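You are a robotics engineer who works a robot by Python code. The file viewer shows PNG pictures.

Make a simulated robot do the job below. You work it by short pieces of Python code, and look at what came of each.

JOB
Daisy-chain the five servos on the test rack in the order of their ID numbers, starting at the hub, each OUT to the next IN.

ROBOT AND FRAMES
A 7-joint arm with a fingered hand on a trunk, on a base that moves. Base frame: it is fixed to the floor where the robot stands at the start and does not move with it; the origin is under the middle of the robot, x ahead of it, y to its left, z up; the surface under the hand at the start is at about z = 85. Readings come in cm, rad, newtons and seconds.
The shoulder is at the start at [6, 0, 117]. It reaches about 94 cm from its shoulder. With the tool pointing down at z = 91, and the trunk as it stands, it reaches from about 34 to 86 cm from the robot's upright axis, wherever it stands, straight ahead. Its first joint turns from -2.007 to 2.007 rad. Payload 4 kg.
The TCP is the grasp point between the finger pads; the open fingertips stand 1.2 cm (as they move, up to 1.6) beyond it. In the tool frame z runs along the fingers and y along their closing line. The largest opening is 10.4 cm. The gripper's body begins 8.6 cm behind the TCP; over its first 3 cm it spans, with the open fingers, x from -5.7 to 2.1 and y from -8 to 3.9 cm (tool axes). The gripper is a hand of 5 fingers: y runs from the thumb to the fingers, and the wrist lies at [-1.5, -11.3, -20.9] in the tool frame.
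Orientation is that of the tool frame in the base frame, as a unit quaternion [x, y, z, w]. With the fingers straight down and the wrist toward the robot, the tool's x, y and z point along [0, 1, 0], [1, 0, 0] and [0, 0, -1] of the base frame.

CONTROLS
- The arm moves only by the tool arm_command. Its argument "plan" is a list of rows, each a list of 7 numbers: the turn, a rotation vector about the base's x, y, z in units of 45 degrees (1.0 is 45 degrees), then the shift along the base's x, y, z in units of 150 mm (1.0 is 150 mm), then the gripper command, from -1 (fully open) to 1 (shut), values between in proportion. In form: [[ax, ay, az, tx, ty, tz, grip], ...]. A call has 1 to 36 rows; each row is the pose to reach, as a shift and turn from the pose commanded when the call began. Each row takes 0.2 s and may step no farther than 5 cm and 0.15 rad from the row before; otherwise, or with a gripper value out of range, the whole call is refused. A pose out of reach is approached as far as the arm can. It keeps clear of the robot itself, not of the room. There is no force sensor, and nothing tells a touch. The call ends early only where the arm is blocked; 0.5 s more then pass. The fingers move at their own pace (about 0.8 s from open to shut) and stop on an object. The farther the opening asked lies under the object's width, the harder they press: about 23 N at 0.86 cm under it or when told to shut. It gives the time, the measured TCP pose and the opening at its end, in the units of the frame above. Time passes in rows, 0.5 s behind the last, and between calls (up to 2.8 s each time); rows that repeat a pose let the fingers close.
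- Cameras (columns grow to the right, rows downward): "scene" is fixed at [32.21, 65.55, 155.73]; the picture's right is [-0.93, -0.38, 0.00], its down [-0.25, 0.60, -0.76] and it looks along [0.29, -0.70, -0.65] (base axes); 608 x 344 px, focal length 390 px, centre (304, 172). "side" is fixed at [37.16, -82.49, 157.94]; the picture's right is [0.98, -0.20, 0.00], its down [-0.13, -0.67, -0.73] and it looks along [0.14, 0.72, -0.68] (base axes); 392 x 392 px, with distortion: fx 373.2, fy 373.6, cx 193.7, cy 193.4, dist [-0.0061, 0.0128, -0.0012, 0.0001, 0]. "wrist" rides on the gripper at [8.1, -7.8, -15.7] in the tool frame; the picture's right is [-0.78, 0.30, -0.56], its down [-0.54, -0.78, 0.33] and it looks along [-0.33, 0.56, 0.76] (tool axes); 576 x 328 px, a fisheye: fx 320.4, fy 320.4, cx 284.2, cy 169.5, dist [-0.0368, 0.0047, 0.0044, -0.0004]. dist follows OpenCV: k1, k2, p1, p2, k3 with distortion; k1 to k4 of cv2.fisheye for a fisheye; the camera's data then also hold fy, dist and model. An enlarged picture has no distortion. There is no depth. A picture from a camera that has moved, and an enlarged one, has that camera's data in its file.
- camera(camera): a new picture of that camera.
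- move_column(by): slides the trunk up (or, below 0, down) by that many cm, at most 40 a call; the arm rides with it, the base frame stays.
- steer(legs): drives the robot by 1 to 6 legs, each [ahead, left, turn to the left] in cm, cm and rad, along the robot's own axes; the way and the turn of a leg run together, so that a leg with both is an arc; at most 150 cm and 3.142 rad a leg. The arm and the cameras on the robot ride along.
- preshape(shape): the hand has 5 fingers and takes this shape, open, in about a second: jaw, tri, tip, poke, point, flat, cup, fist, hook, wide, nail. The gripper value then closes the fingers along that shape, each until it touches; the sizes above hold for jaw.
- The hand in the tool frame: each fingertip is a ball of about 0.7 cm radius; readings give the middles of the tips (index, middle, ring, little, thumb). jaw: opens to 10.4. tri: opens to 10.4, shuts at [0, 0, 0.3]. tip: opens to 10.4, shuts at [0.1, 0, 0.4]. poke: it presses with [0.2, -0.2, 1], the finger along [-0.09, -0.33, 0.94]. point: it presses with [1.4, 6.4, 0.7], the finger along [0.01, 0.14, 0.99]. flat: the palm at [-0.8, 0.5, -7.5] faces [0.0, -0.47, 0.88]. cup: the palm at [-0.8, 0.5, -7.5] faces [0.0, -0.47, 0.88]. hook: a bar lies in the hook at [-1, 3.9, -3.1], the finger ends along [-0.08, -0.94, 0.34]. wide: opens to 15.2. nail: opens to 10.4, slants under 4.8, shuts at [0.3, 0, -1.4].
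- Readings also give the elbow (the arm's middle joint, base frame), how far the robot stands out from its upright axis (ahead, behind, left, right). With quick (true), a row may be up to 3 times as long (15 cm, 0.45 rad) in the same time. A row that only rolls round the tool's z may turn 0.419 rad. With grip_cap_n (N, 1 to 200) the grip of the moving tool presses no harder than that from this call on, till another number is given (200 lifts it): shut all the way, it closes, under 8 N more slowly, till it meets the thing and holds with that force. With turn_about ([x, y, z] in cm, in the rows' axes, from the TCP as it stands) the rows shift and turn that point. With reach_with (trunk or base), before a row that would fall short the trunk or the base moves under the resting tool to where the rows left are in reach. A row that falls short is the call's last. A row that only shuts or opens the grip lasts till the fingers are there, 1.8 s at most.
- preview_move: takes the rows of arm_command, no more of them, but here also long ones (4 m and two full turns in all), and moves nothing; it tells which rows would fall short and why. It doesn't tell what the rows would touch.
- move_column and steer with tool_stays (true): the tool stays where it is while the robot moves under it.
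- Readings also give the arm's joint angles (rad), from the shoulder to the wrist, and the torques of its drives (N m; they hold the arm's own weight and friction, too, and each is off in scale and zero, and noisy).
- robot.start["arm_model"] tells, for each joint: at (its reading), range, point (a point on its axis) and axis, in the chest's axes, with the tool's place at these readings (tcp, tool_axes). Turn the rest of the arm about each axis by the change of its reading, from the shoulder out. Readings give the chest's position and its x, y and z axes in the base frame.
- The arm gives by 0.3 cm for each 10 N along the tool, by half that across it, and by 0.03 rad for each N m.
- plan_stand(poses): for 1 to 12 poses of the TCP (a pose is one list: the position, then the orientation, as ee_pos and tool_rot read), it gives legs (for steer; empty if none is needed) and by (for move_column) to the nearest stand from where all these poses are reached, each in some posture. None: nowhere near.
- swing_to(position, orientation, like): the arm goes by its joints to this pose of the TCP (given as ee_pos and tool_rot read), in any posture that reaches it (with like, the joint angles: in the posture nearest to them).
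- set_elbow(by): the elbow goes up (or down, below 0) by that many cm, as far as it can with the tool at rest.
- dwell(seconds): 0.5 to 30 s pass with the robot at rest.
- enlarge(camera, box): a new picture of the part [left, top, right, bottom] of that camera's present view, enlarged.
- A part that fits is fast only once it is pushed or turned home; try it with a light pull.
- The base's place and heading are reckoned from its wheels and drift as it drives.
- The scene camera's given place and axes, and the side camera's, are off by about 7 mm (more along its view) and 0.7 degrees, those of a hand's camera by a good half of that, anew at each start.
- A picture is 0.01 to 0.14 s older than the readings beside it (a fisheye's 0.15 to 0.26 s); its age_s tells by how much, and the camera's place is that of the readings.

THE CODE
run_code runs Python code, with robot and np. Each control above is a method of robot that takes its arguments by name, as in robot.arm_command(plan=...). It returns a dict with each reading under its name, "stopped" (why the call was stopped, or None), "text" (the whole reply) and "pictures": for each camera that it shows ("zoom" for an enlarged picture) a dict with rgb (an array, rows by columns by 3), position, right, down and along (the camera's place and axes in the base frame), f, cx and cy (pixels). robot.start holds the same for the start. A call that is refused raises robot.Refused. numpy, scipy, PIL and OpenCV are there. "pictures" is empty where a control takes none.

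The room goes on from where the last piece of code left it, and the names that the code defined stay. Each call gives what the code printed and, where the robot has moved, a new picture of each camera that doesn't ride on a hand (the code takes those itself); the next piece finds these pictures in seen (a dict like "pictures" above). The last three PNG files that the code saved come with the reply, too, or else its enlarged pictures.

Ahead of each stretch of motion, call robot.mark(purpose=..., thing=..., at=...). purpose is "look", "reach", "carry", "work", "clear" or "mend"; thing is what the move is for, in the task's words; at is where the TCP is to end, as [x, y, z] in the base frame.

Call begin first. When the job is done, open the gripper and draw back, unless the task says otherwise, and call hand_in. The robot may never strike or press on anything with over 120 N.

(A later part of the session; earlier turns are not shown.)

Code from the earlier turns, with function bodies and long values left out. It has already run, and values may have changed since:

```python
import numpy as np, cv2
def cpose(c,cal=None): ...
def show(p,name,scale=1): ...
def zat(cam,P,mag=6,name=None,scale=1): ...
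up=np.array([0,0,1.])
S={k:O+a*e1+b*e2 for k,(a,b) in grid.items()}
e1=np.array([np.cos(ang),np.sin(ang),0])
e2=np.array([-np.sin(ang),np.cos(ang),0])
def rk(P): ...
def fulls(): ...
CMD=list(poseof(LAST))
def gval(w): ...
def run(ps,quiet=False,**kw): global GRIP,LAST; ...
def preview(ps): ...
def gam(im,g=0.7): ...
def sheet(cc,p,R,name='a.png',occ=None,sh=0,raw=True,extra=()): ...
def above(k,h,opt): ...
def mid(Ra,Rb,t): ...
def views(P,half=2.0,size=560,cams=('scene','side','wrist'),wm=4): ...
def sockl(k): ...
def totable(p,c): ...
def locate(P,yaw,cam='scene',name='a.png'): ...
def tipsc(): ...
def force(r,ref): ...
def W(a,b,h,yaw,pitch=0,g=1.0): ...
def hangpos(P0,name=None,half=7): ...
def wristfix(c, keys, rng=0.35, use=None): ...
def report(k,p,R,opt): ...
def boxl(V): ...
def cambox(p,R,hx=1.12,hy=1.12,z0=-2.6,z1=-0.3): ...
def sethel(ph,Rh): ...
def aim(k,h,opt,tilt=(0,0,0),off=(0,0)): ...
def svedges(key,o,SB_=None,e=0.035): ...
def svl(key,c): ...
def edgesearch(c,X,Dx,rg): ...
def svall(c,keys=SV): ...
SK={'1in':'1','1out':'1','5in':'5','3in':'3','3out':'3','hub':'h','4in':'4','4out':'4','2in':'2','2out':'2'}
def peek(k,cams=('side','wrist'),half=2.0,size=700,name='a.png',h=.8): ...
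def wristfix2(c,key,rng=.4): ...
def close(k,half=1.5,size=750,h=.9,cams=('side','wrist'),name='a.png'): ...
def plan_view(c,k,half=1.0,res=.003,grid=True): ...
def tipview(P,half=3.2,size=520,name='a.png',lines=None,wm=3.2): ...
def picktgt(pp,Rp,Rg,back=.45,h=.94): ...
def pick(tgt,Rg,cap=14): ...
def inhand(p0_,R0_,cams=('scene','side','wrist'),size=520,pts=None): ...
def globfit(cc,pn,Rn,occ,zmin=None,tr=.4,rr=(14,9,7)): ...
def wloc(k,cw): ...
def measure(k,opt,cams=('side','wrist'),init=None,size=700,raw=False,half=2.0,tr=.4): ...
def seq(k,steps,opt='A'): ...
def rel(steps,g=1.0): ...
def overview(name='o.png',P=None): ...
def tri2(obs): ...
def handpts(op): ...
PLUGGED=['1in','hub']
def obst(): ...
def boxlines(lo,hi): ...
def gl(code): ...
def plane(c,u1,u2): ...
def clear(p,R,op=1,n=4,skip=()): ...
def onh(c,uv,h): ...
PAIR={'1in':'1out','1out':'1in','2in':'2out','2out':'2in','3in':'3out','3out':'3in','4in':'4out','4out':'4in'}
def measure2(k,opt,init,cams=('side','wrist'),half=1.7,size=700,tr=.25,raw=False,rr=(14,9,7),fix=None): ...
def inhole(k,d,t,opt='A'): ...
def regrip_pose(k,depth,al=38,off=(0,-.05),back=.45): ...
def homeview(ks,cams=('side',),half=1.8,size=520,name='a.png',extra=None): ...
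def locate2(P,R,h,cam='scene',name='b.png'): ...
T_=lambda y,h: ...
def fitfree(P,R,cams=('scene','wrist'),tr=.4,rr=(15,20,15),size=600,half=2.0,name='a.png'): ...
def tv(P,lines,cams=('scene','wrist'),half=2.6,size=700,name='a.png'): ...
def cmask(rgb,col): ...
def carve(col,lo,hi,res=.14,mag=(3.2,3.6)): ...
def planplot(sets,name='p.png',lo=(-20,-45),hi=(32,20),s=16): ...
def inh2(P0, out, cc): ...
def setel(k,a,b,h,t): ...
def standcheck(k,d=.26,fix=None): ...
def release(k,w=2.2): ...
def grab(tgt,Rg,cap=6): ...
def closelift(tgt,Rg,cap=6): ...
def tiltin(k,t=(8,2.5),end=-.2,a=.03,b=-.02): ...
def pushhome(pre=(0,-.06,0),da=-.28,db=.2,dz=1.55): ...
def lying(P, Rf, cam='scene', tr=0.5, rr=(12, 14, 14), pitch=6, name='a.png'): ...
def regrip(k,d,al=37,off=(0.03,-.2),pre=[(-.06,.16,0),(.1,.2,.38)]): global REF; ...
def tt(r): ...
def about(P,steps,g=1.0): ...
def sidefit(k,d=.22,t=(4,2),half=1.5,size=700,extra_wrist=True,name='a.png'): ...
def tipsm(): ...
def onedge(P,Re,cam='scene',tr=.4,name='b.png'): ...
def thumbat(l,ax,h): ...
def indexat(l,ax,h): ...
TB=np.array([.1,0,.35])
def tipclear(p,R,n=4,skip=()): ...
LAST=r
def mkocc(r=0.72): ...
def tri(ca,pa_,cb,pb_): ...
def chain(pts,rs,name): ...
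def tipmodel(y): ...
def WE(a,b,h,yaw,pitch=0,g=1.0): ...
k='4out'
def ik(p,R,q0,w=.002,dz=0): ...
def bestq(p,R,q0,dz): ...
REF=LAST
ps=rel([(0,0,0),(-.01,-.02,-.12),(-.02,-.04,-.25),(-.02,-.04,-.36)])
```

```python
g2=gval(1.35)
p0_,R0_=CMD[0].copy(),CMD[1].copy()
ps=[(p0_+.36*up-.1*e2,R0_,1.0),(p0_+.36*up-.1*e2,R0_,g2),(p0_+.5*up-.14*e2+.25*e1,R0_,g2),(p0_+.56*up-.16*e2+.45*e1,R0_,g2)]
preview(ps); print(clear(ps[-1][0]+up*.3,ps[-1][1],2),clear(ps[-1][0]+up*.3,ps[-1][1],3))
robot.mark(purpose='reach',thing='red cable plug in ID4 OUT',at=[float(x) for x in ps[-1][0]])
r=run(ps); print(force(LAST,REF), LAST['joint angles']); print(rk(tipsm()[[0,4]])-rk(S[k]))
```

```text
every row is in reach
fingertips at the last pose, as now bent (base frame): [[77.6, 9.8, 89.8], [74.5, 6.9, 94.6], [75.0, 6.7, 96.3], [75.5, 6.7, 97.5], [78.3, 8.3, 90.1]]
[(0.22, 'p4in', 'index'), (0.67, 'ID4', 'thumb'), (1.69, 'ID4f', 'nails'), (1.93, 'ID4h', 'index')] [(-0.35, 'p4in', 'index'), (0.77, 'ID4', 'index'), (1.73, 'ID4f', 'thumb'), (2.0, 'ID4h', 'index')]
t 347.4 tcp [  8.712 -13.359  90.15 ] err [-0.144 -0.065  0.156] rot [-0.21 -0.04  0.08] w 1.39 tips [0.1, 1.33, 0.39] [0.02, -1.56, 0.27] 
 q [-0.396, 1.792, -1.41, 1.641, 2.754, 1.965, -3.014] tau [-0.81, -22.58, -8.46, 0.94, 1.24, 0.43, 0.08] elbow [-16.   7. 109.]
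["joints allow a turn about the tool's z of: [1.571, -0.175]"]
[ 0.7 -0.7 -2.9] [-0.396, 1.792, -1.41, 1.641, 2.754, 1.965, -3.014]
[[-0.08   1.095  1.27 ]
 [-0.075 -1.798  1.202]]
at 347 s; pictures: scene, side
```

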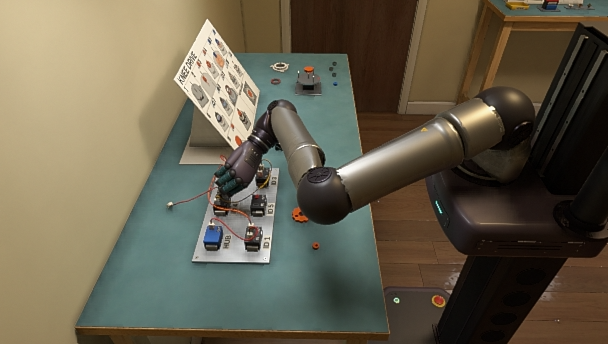

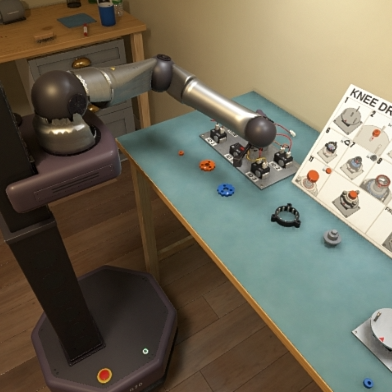

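```python
ph,Rh,cc=measure2(k,'B',inhole(k,.31,(-2,1),'B'),cams=('scene','wrist'),raw=True)
print(rk(tipsm()[[0,4]])-rk(S[k]))
```

```text
wrist shift [ 0.079 -0.192 -0.113] far [ 0.06 -0.09 -0.14] score 0.76
nose tip a,b,h [ 0.014  0.057 -0.297] rot about a,b,z [-1.8 -1.3 -0.4]
nose tip a,b,h [-0.038  0.032 -0.288] rot about a,b,z [-2.4  0.  -0.1]
[[-0.08   1.095  1.27 ]
 [-0.075 -1.798  1.202]]
at 347 s; pictures: a.png
```

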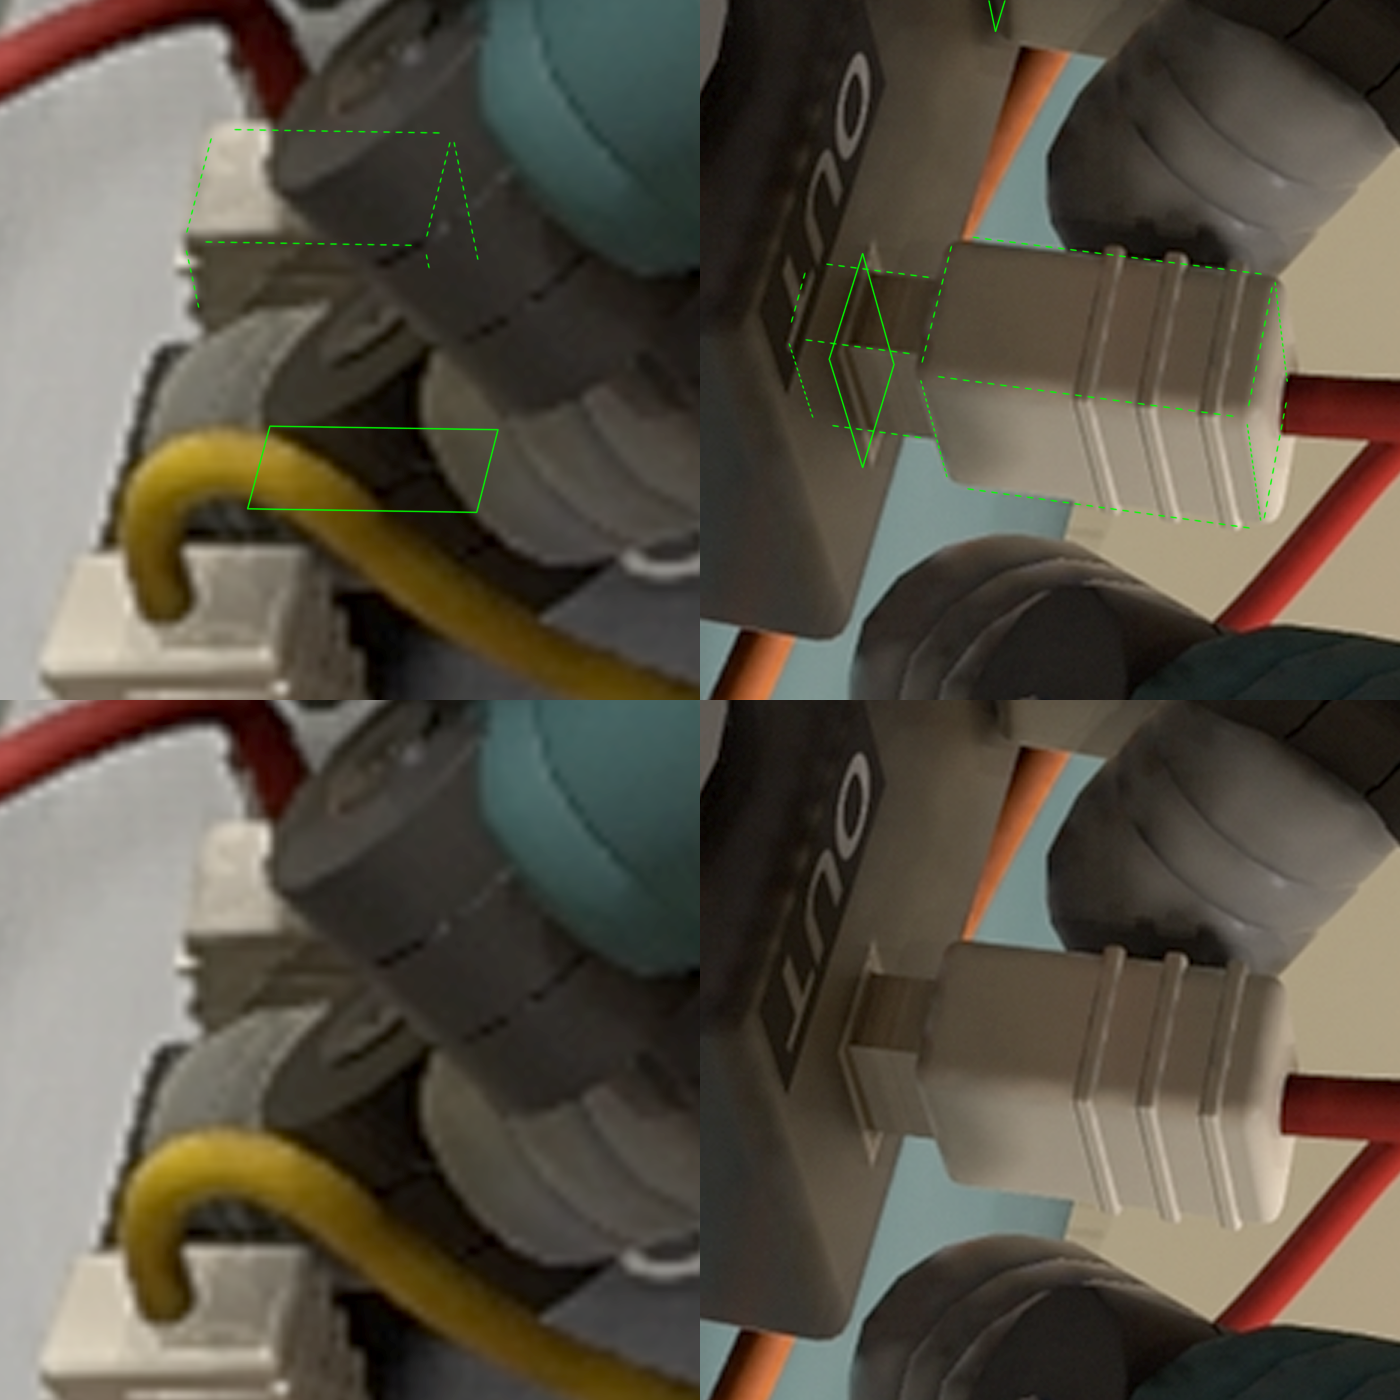

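```python
p0_,R0_=CMD[0].copy(),CMD[1].copy()
p1=p0_-.08*e1-.03*e2+.1*up
ps=[(p1,R0_,gval(.7)),(p1,R0_,1.0),(p1,R0_,1.0)]
robot.mark(purpose='reach',thing='red cable plug in ID4 OUT',at=[float(x) for x in p1])
r=run(ps,grip_cap_n=20); print(force(LAST,REF), LAST['joint angles']); print(rk(tipsm()[[0,4]])-rk(S[k]))
```

```text
t 348.7 tcp [  8.647 -13.387  90.19 ] err [-0.128 -0.064  0.096] rot [-0.21 -0.04  0.08] w 0.87 tips [0.09, 0.93, 0.32] [0.04, -0.75, 0.16] 
 q [-0.396, 1.791, -1.41, 1.642, 2.752, 1.967, -3.014] tau [0.35, -22.54, -9.39, 1.01, 1.64, 0.37, 0.0] elbow [-16.   7. 109.]
["joints allow a turn about the tool's z of: [1.571, -0.175]"]
[-0.3  1.2 -3.4] [-0.396, 1.791, -1.41, 1.642, 2.752, 1.967, -3.014]
[[-0.185  0.663  1.335]
 [-0.248 -1.024  1.357]]
at 349 s; pictures: scene, side
```

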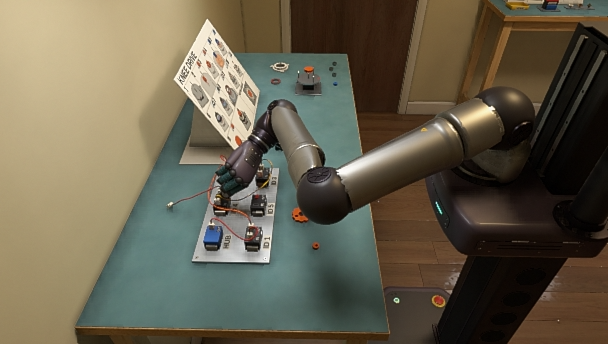

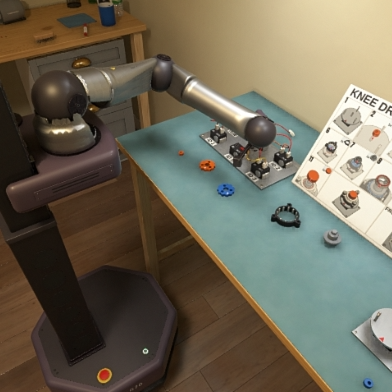

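```python
ph,Rh,cc=measure2(k,'B',inhole(k,.3,(-2,1),'B'),cams=('scene','wrist'),raw=True,half=2.6)
print(rk(tipsm()[[0,4]])-rk(S[k]))
```

```text
wrist shift [ 0.102 -0.219 -0.085] far [ 0.12 -0.09  0.01] score 0.71
nose tip a,b,h [ 0.062 -0.061 -0.436] rot about a,b,z [-13.3  -7.8  -4.2]
nose tip a,b,h [ 0.062 -0.08  -0.426] rot about a,b,z [-13.9  -8.   -0.9]
[[-0.185  0.663  1.335]
 [-0.248 -1.024  1.357]]
at 349 s; pictures: a.png
```

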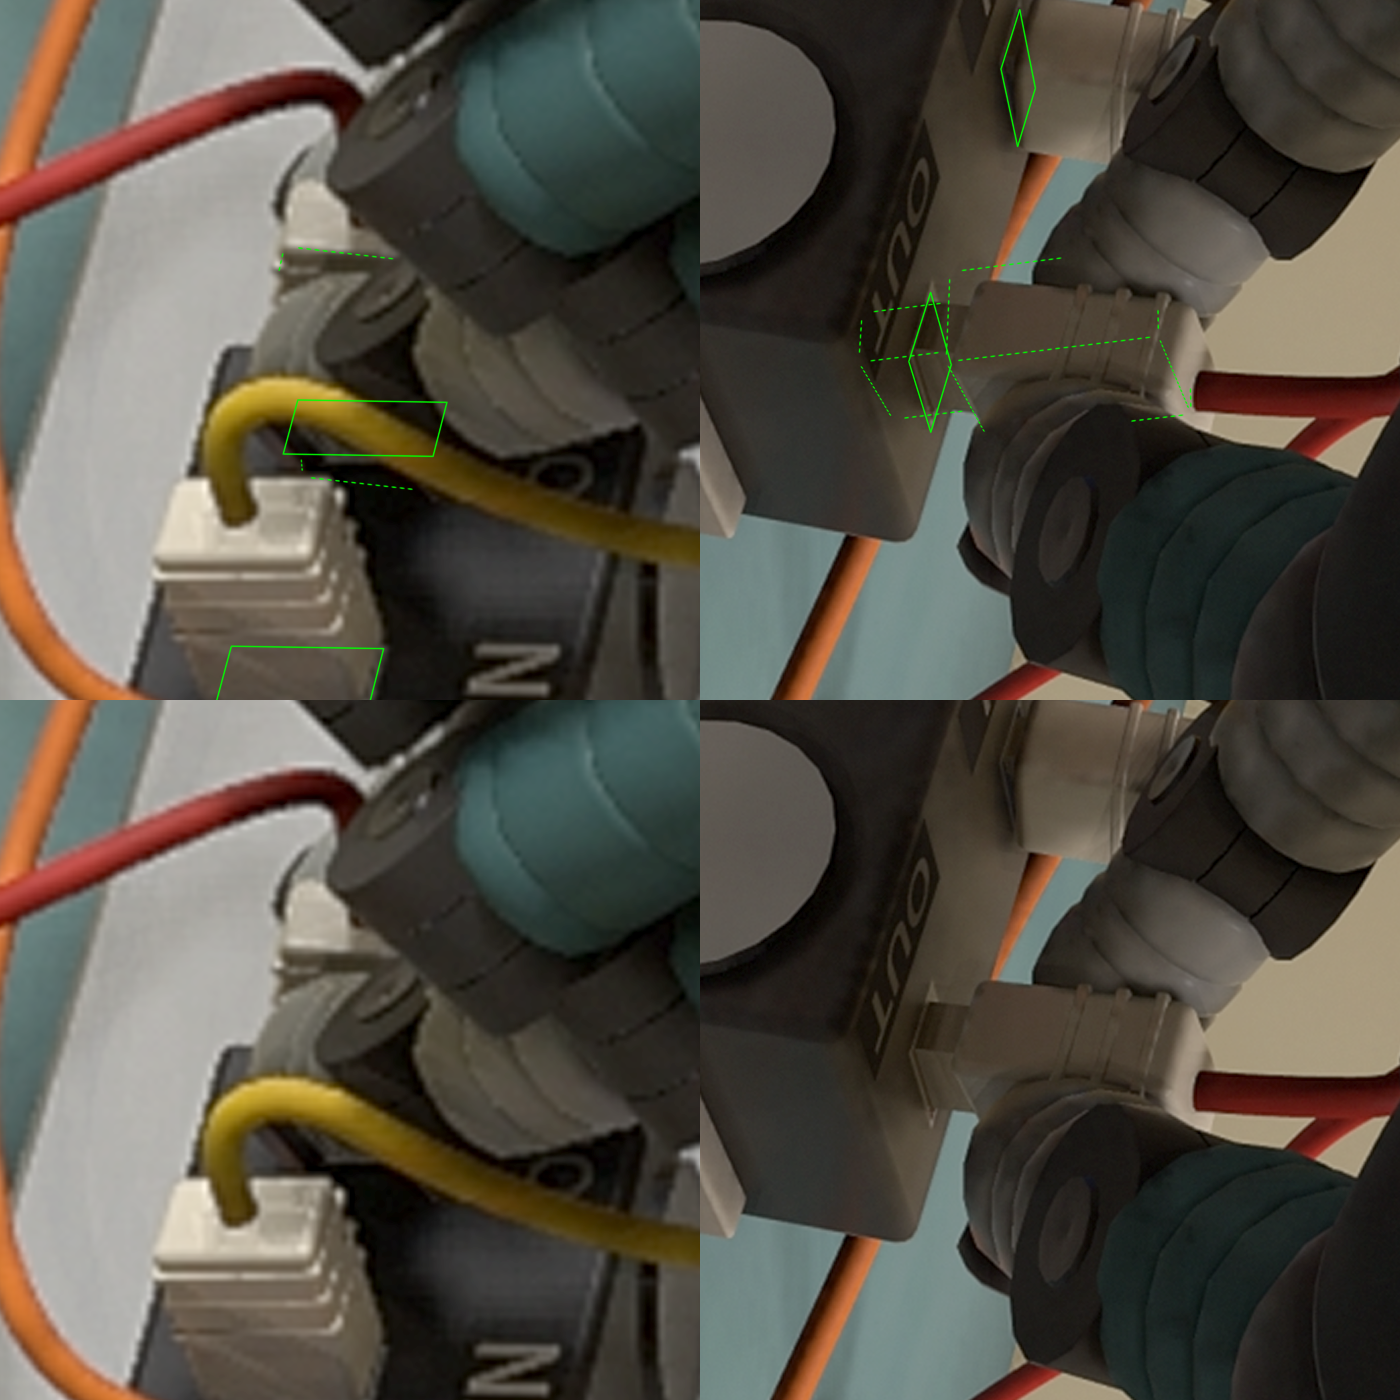

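```python
ps=rel([(0,0,-.25),(0,0,-.5),(.02,0,-.75),(.04,0,-.95)])
preview(ps); print(clear(ps[-1][0]+up*.6,ps[-1][1],2))
robot.mark(purpose='work',thing='red cable plug into ID4 OUT',at=[float(x) for x in ps[-1][0]])
r=run(ps); print(force(LAST,REF), LAST['joint angles']); print(rk(tipsm()[[0,4]])-rk(S[k]))
```

```text
every row is in reach
fingertips at the last pose, as now bent (base frame): [[77.6, 9.7, 89.1], [74.6, 6.8, 93.5], [75.3, 6.5, 95.2], [75.6, 6.5, 96.4], [78.1, 8.2, 89.0]]
[(0.05, 'p4in', 'index'), (0.13, 'ID4', 'thumb'), (1.14, 'ID4f', 'nails'), (1.46, 'ID4h', 'index')]
t 350.0 tcp [  8.705 -13.431  89.88 ] err [-0.111 -0.108  0.736] rot [ 0.11 -0.34  0.05] w 0.86 tips [0.14, 0.95, 0.29] [-0.17, -0.71, 0.02] 
 q [-0.394, 1.81, -1.407, 1.634, 2.777, 1.962, -3.016] tau [0.2, -15.95, -5.17, 0.66, -0.66, -0.46, 0.13] elbow [-16.   7. 108.]
["joints allow a turn about the tool's z of: [1.571, -0.175]"]
[ 0.5  0.9 10.1] [-0.394, 1.81, -1.407, 1.634, 2.777, 1.962, -3.016]
[[-0.181  0.64   1.012]
 [-0.159 -1.046  1.298]]
at 350 s; pictures: scene, side
```

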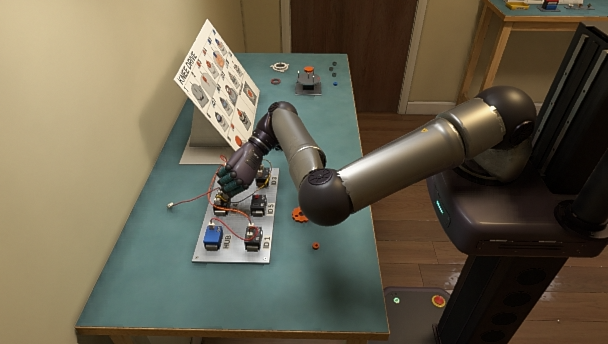

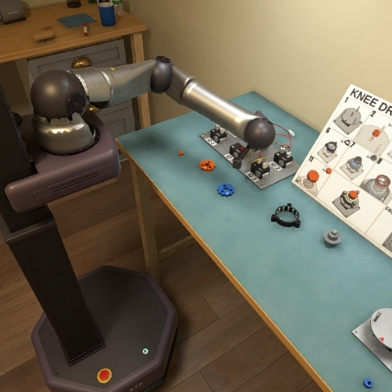

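```python
def look4(k,d,cams=('scene','wrist'),half=2.0,opt='B'):
    cc=views(S[k]+up*.8,half,700,cams=cams,wm=4.4)
    for c in cc:
        if c['name']=='wrist':
            cw=zat('wrist',S[k],2.6); sh=wristfix2(cw,SK[k]); c['position']=np.array(c['position'])-sh
    p_,R_=inhole(k,d,(0,0),opt)
    sheet(cc,p_,R_,occ=mkocc(),raw=True,extra=sockl(k)+(sockl(PAIR[k]) if k in PAIR else []))
look4(k,.71)
```

```text
wrist shift [ 0.124 -0.285 -0.164] far [ 0.05 -0.06 -0.06] score 0.73
at 350 s; pictures: a.png
```

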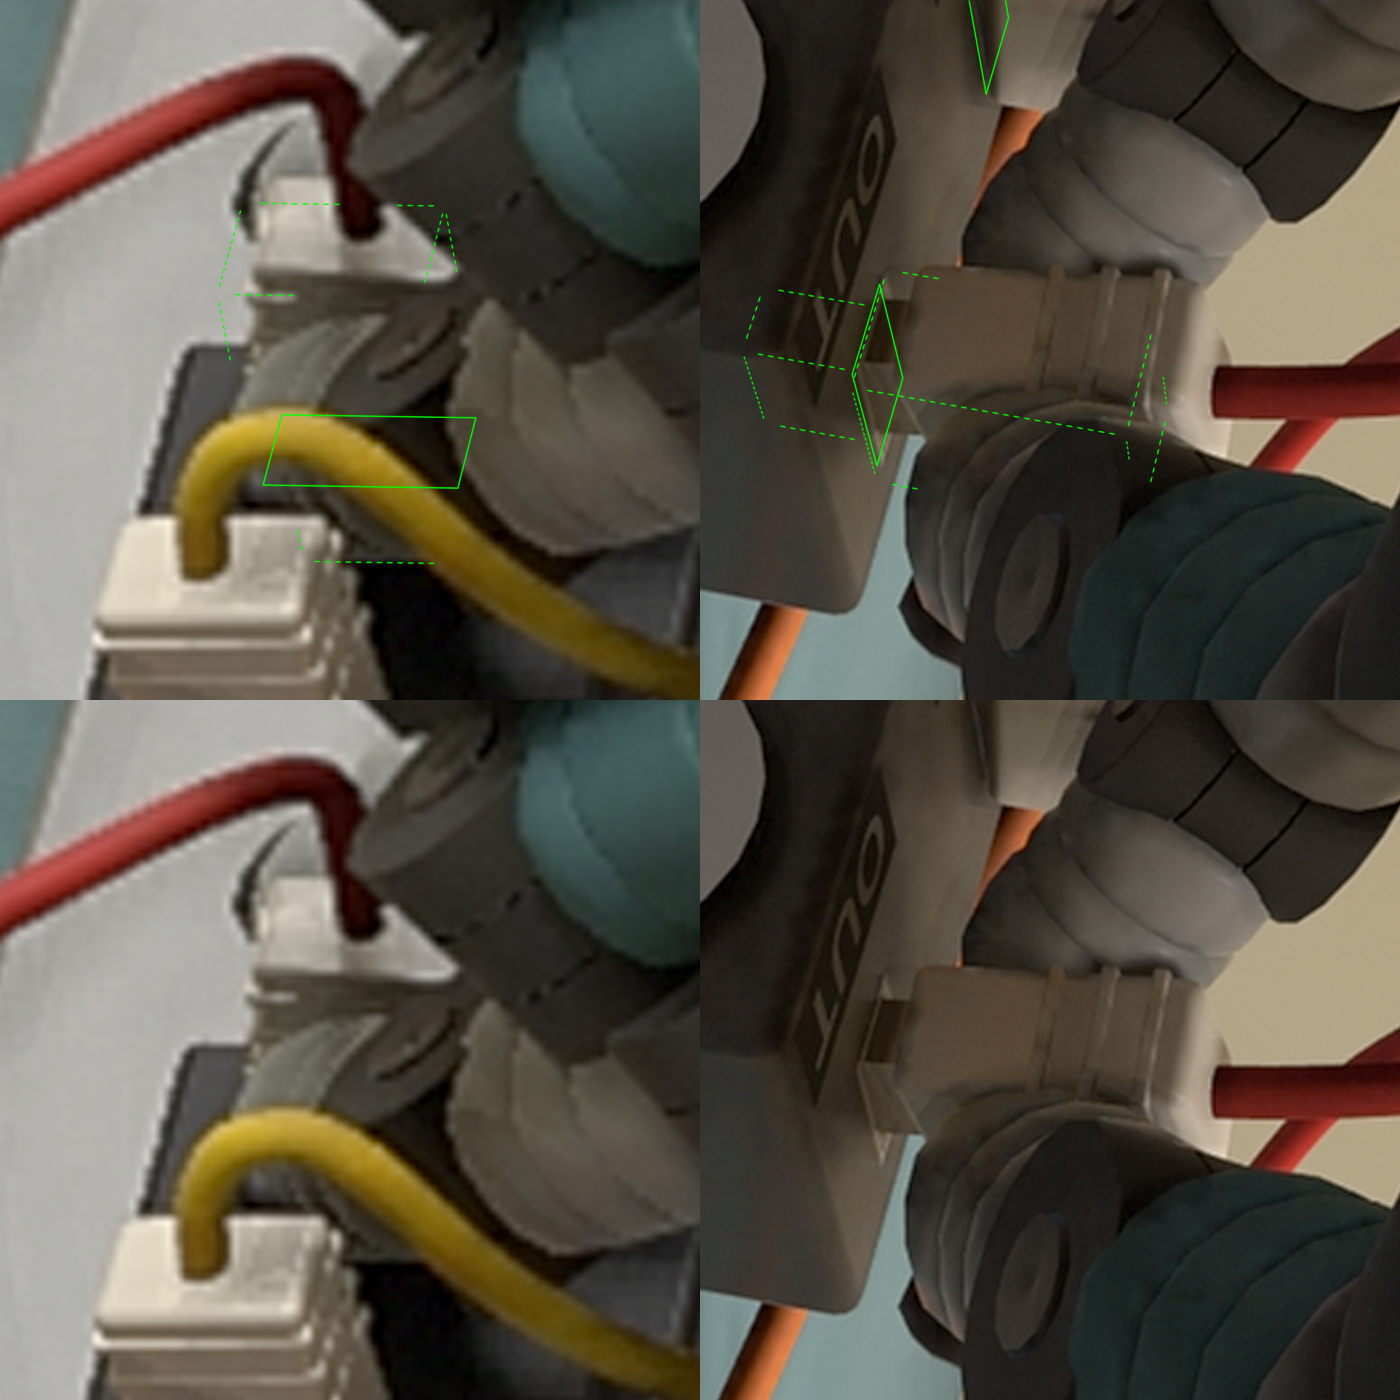

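```python
ps=rel([(.07,-.04,-.15),(.13,-.07,-.35),(.16,-.08,-.55),(.16,-.08,-.65)])
preview(ps); print(clear(ps[-1][0]+up*1.0,ps[-1][1],2))
robot.mark(purpose='work',thing='red cable plug into ID4 OUT',at=[float(x) for x in ps[-1][0]])
r=run(ps); print(force(LAST,REF), LAST['joint angles']); print(rk(tipsm()[[0,4]])-rk(S[k]))
```

```text
every row is in reach
fingertips at the last pose, as now bent (base frame): [[77.7, 9.8, 88.4], [74.5, 6.8, 93.1], [75.3, 6.6, 94.7], [75.7, 6.6, 95.9], [78.3, 8.2, 88.6]]
[(-0.09, 'ID4', 'index'), (0.03, 'p4in', 'index'), (0.9, 'ID4f', 'nails'), (1.34, 'ID4h', 'index')]
t 351.0 tcp [  8.777 -13.33   89.64 ] err [-0.199  0.073  1.146] rot [ 0.28 -0.63  0.36] w 0.86 tips [0.14, 0.95, 0.29] [-0.17, -0.71, 0.02] 
 q [-0.389, 1.812, -1.401, 1.625, 2.782, 1.96, -3.023] tau [1.02, -10.12, -2.09, 0.44, -2.83, -1.01, 0.24] elbow [-16.   7. 109.]
["joints allow a turn about the tool's z of: [1.571, -0.175]"]
[ 1.5  1.8 21.2] [-0.389, 1.812, -1.401, 1.625, 2.782, 1.96, -3.023]
[[-0.113  0.742  0.774]
 [-0.083 -0.944  1.058]]
at 351 s; pictures: scene, side
```

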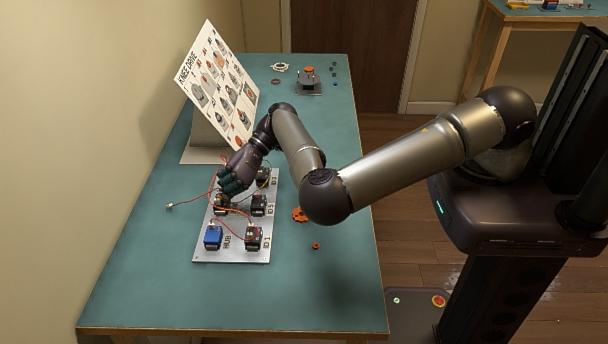

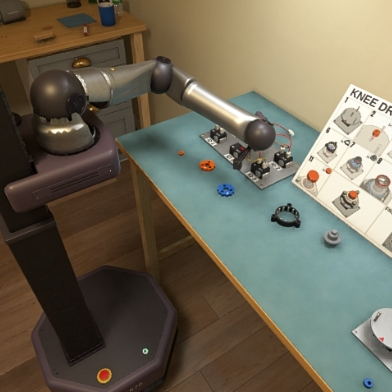

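```python
look4(k,.71)
```

```text
wrist shift [ 0.05  -0.138 -0.125] far [ 0.01 -0.04 -0.14] score 0.76
at 351 s; pictures: a.png
```

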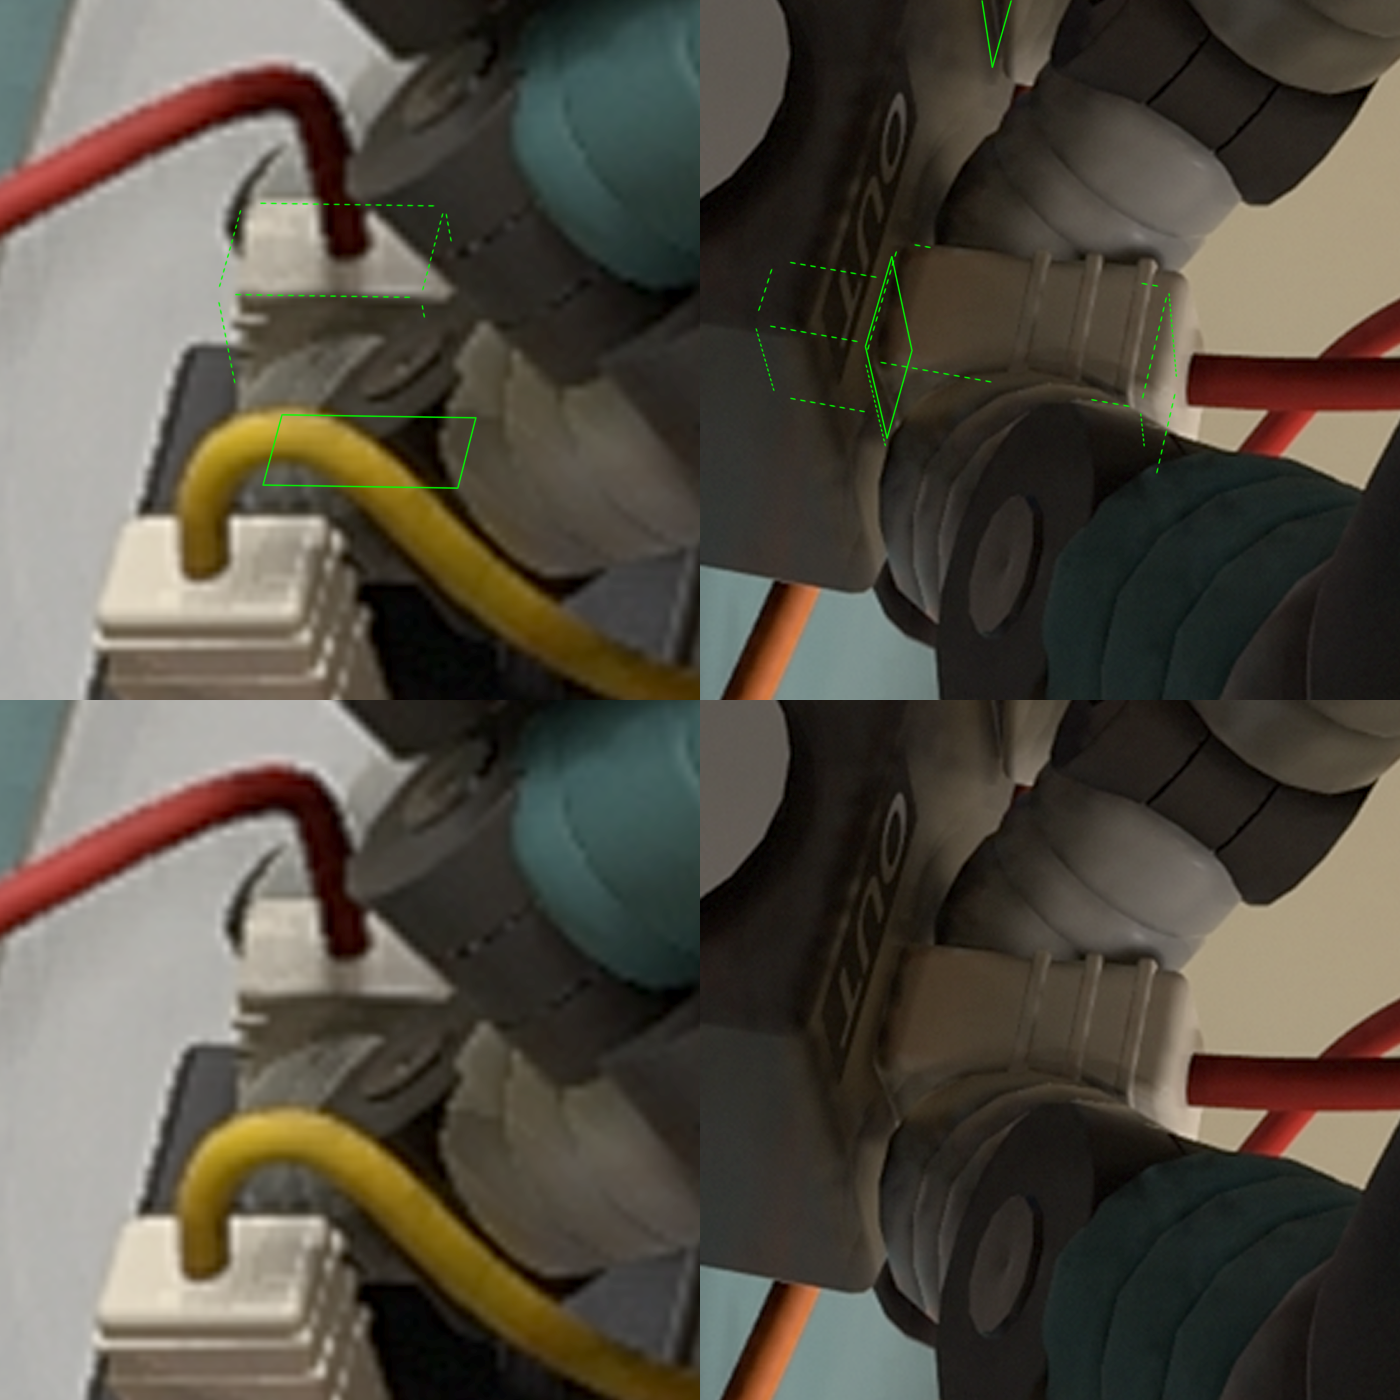

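```python
ps=rel([(.05,-.04,-.1),(.09,-.06,-.2)])
robot.mark(purpose='work',thing='red cable plug into ID4 OUT',at=[float(x) for x in ps[-1][0]])
r=run(ps); print(force(LAST,REF), LAST['joint angles']); print(rk(tipsm()[[0,4]])-rk(S[k]))
```

```text
t 351.7 tcp [  8.779 -13.353  89.63 ] err [-0.287  0.111  1.336] rot [ 0.43 -0.6   0.3 ] w 0.87 tips [0.14, 0.95, 0.29] [-0.21, -0.62, 0.11] 
 q [-0.389, 1.826, -1.407, 1.62, 2.801, 1.962, -3.014] tau [0.63, -8.14, -1.55, 0.18, -3.53, -1.24, 0.33] elbow [-16.   7. 108.]
["joints allow a turn about the tool's z of: [1.571, -0.175]"]
[ 1.6  1.4 24.8] [-0.389, 1.826, -1.407, 1.62, 2.801, 1.962, -3.014]
[[-0.11   0.72   0.767]
 [ 0.011 -0.873  1.026]]
at 352 s; pictures: scene, side
```

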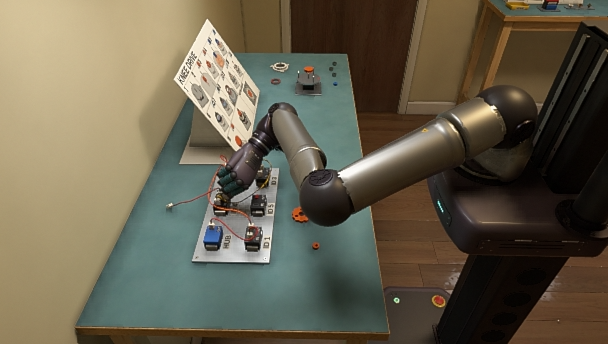

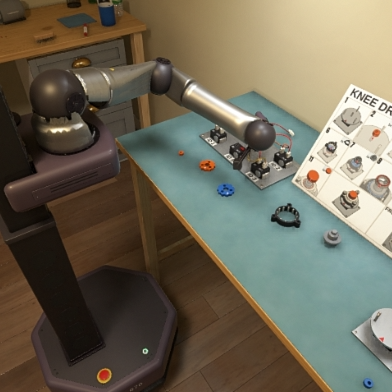

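```python
look4(k,.71)
```

```text
wrist shift [ 0.119 -0.28  -0.203] far [-0.01 -0.03 -0.13] score 0.75
at 352 s; pictures: a.png
```

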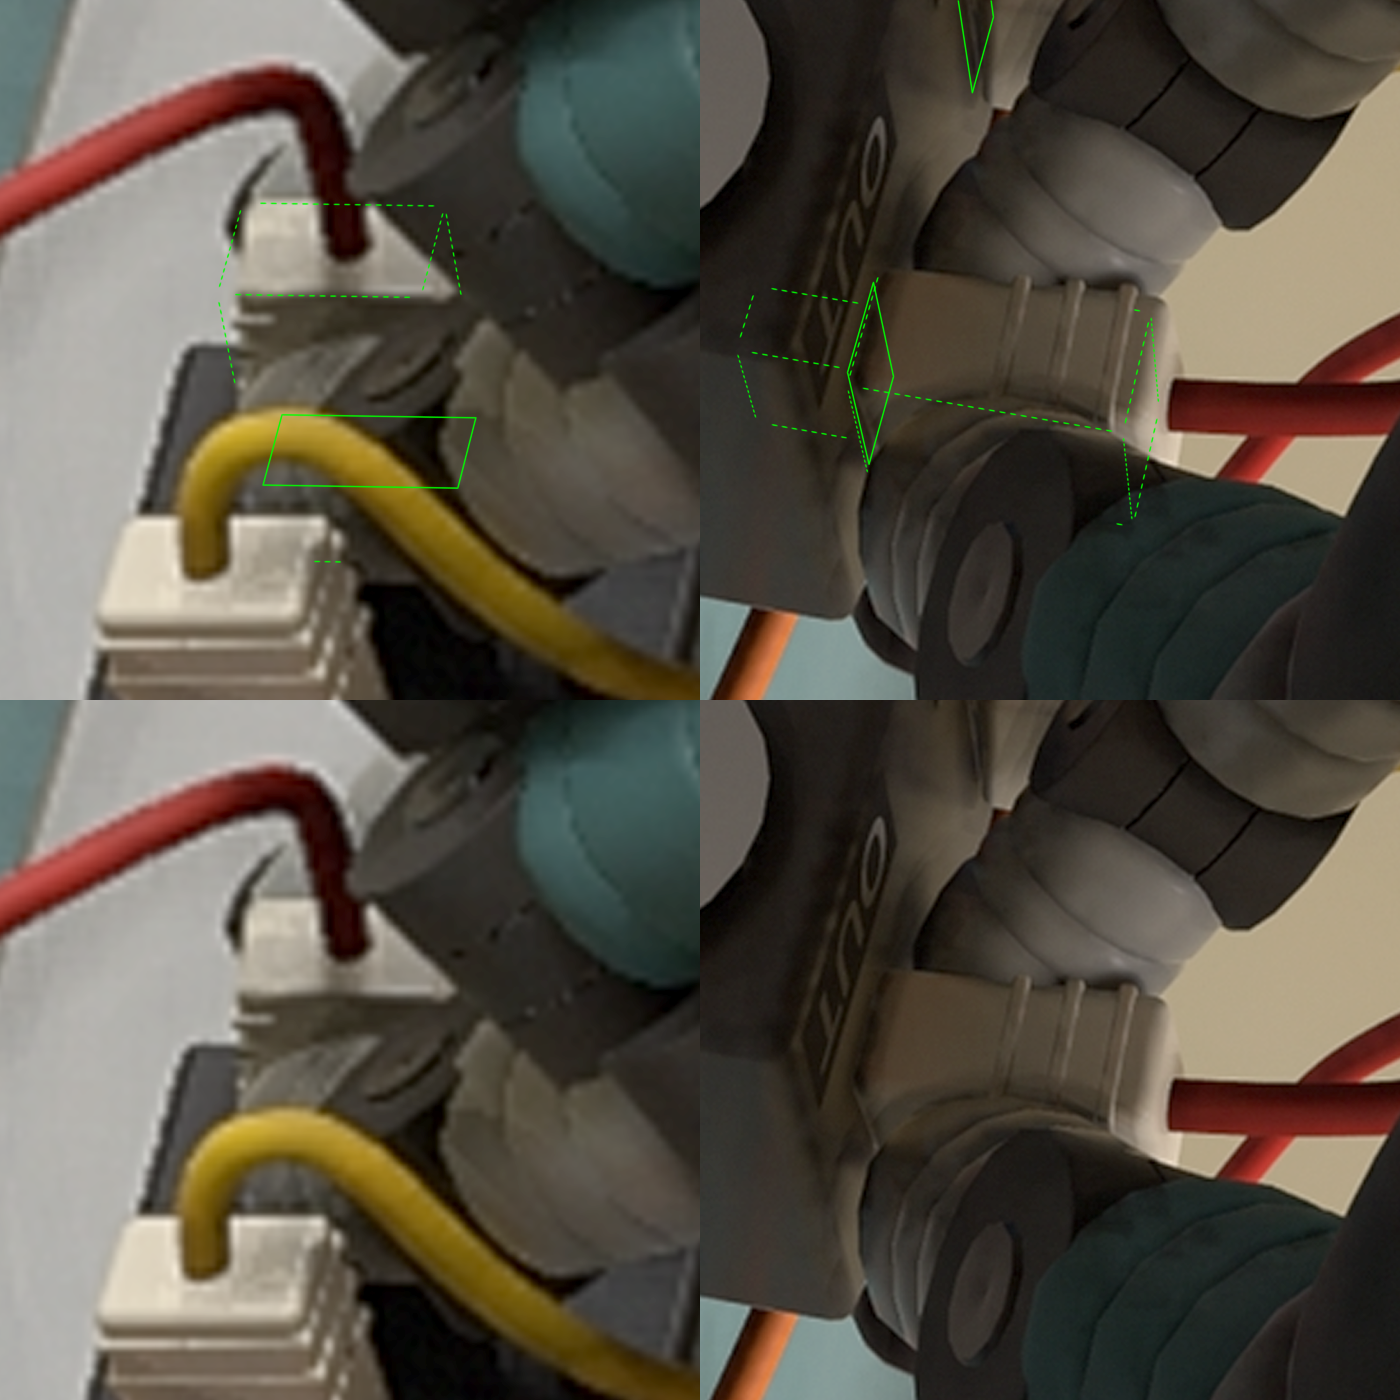

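```python
ps=rel([(-.03,.05,.5),(-.08,.12,1.0),(-.1,.16,1.3),(-.1,.17,1.48)])
robot.mark(purpose='work',thing='red cable plug in ID4 OUT, light pull',at=[float(x) for x in ps[-1][0]])
r=run(ps); print(force(LAST,REF), LAST['joint angles']); print(rk(tipsm()[[0,4]])-rk(S[k]))
```

```text
t 352.8 tcp [  8.86  -13.363  89.81 ] err [-0.105 -0.07   0.036] rot [-0.11 -0.02  0.13] w 0.86 tips [0.14, 0.95, 0.29] [0.08, -0.7, 0.19] 
 q [-0.394, 1.815, -1.415, 1.63, 2.779, 1.962, -3.004] tau [-0.05, -24.89, -10.52, 1.45, 2.13, 0.43, -0.07] elbow [-16.   7. 109.]
["joints allow a turn about the tool's z of: [1.571, -0.175]"]
[ 0.1  0.9 -8. ] [-0.394, 1.815, -1.415, 1.63, 2.779, 1.962, -3.004]
[[-0.028  0.708  0.94 ]
 [-0.038 -0.946  0.93 ]]
at 353 s; pictures: scene, side
```

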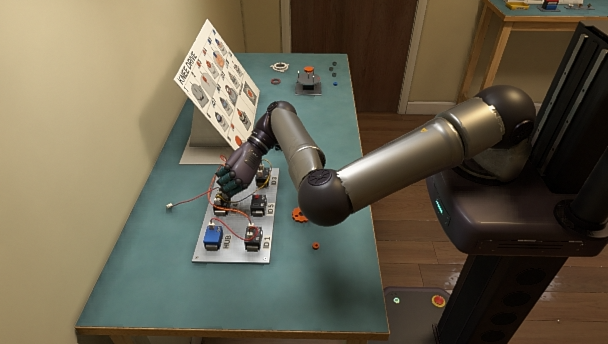

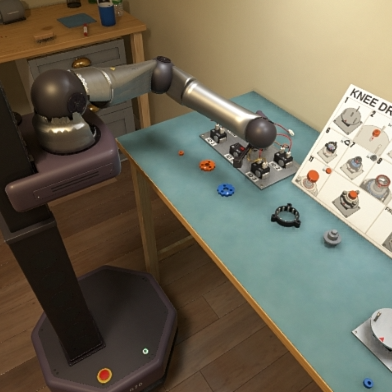

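```python
look4(k,.71)
```

```text
wrist shift [ 0.086 -0.21  -0.14 ] far [ 0.1  -0.1  -0.06] score 0.72
at 353 s; pictures: a.png
```

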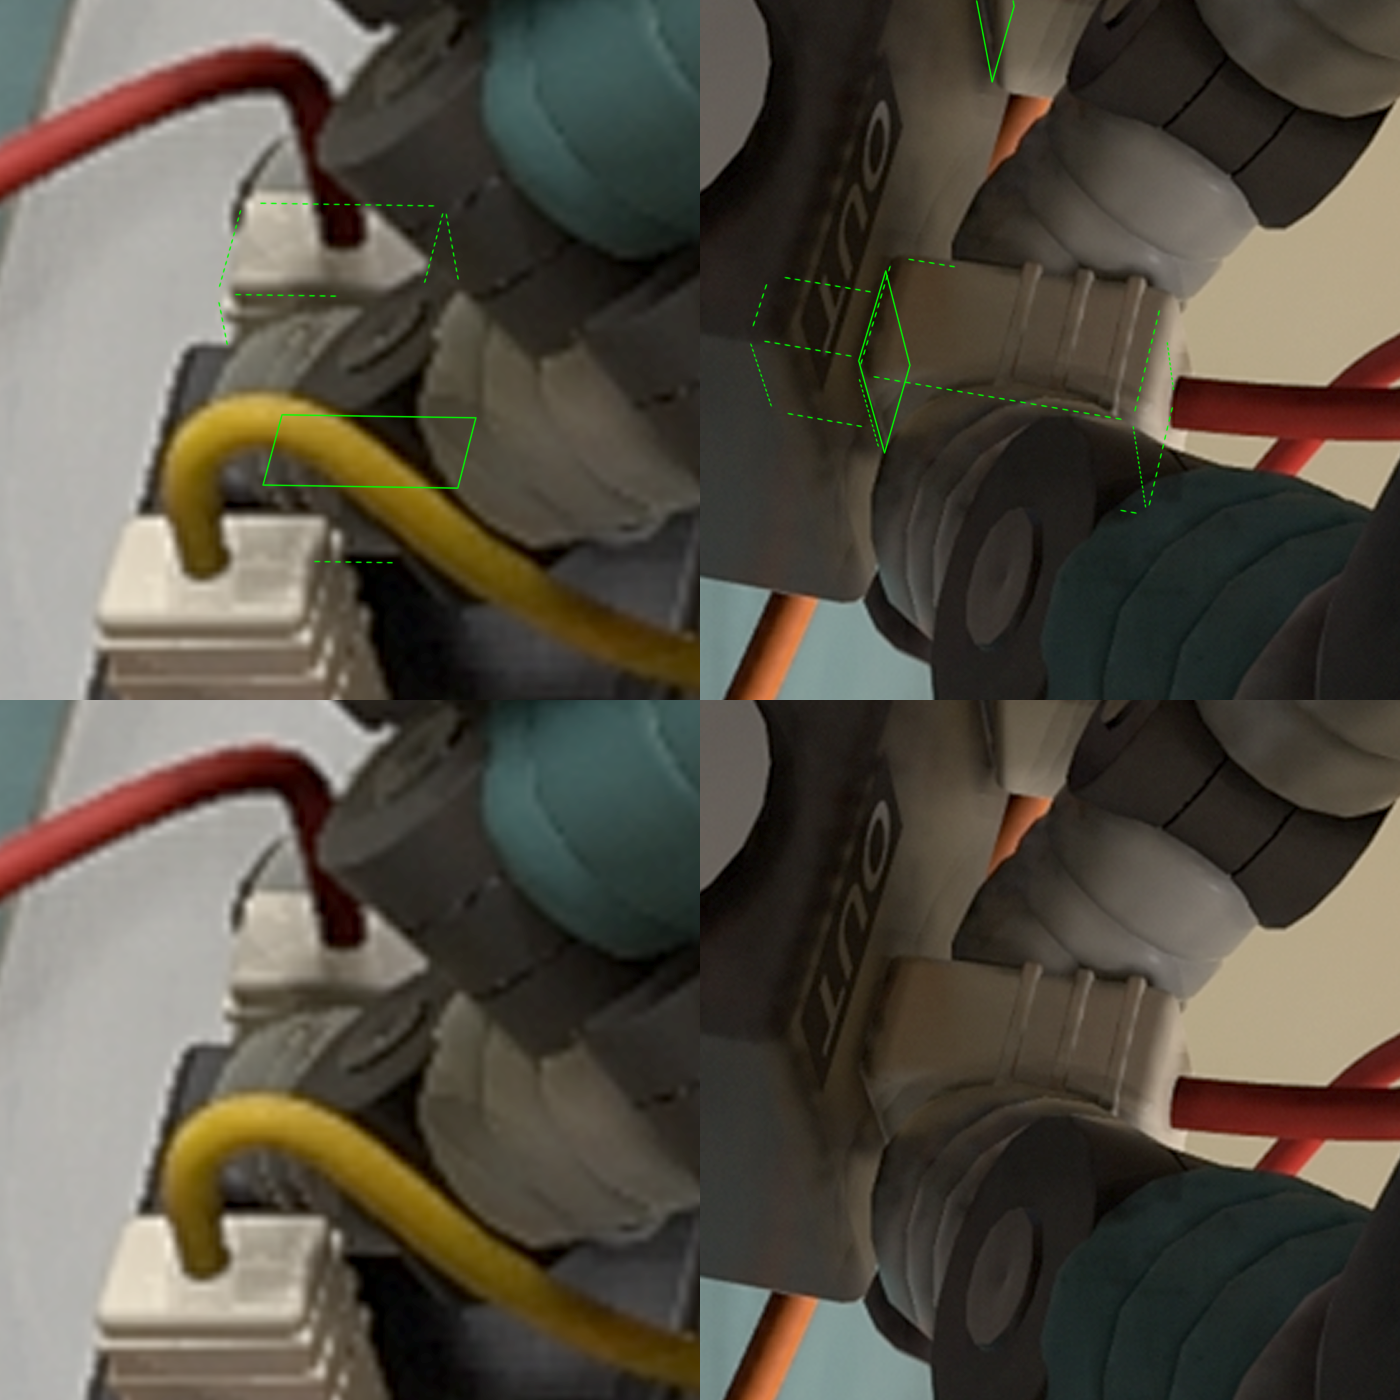

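```python
PLUGGED.append('4out')
print(TB)
```

```text
[0.1  0.   0.35]
at 353 s; pictures: none, as the robot has not moved
```

```python
fulls()
a=robot.enlarge(camera='scene',box=[150,170,230,230])['pictures']['zoom']; b=robot.enlarge(camera='side',box=[250,95,310,155])['pictures']['zoom']
import cv2
ia=cv2.resize(a['rgb'],(933,700),interpolation=cv2.INTER_CUBIC); ib=cv2.resize(b['rgb'],(700,700),interpolation=cv2.INTER_CUBIC)
show(np.hstack([ia,ib]),'a.png')
```

```text
at 353 s; pictures: a.png
```

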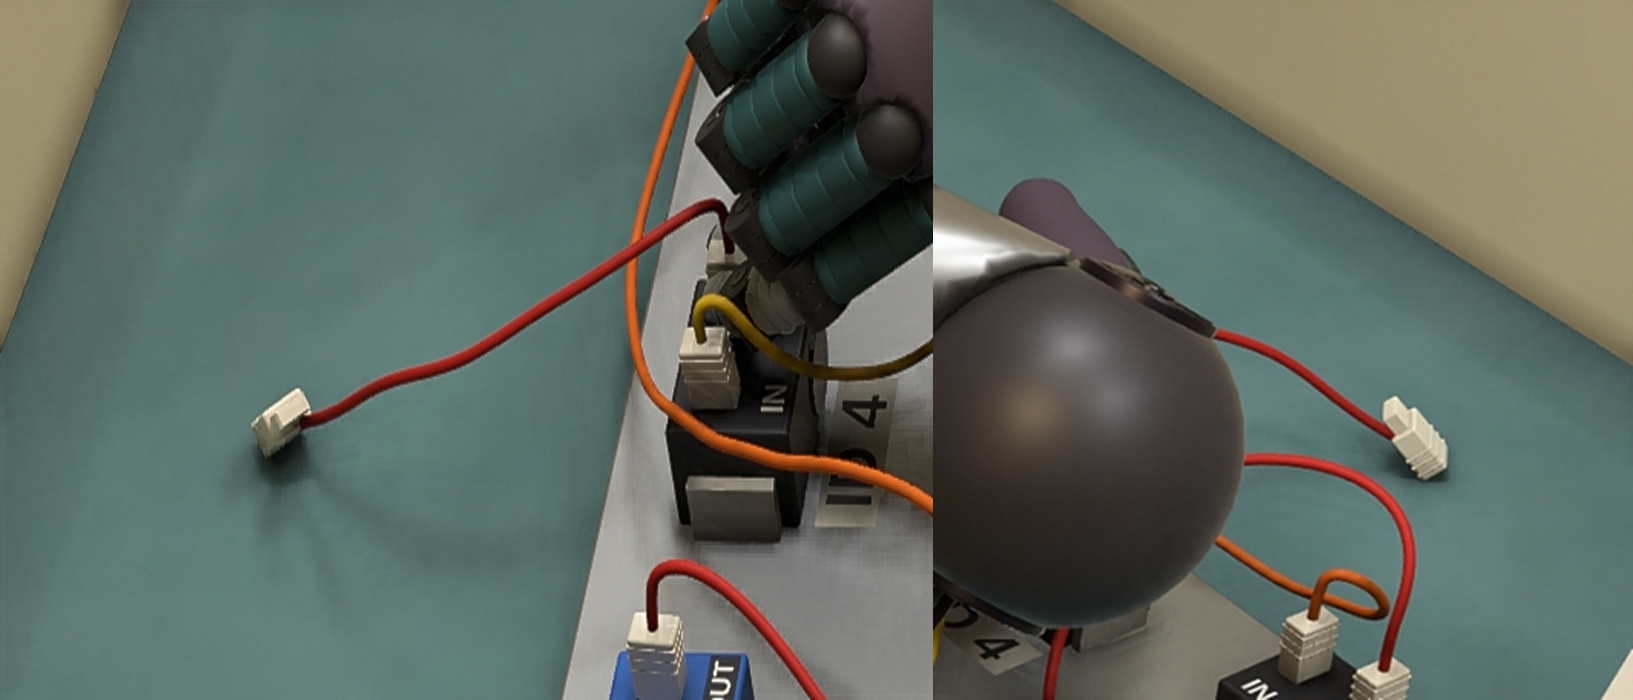

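```python
ca=dict(a,name='scene'); cb=dict(b,name='side')
def T2(c1,u1,c2,u2):
    A_=np.zeros((3,3)); y=np.zeros(3); L=[]
    for c,u in ((c1,u1),(c2,u2)):
        o,R_=cpose(c); d=R_@np.array([(u[0]-c['cx'])/c['f'],(u[1]-c['cy'])/c['f'],1]); d/=np.linalg.norm(d); M=np.eye(3)-np.outer(d,d); A_+=M; y+=M@o; L.append((o,M))
    P=np.linalg.solve(A_,y); return P,[round(float(np.linalg.norm(M@(P-o))),3) for o,M in L]
sa=a['rgb'].shape[1]/933; sb=b['rgb'].shape[1]/700
P,er=T2(ca,np.array([280,422])*sa,cb,np.array([1420-933,443])*sb); print(rk(P),er)
cc=views(P,2.0,800,cams=('scene','side'))
show(np.hstack([gam(c['rgb'],.85) for c in cc]),'a.png')
```

```text
[ 22.905 -10.718  84.027] [0.962, 0.962]
at 353 s; pictures: a.png
```

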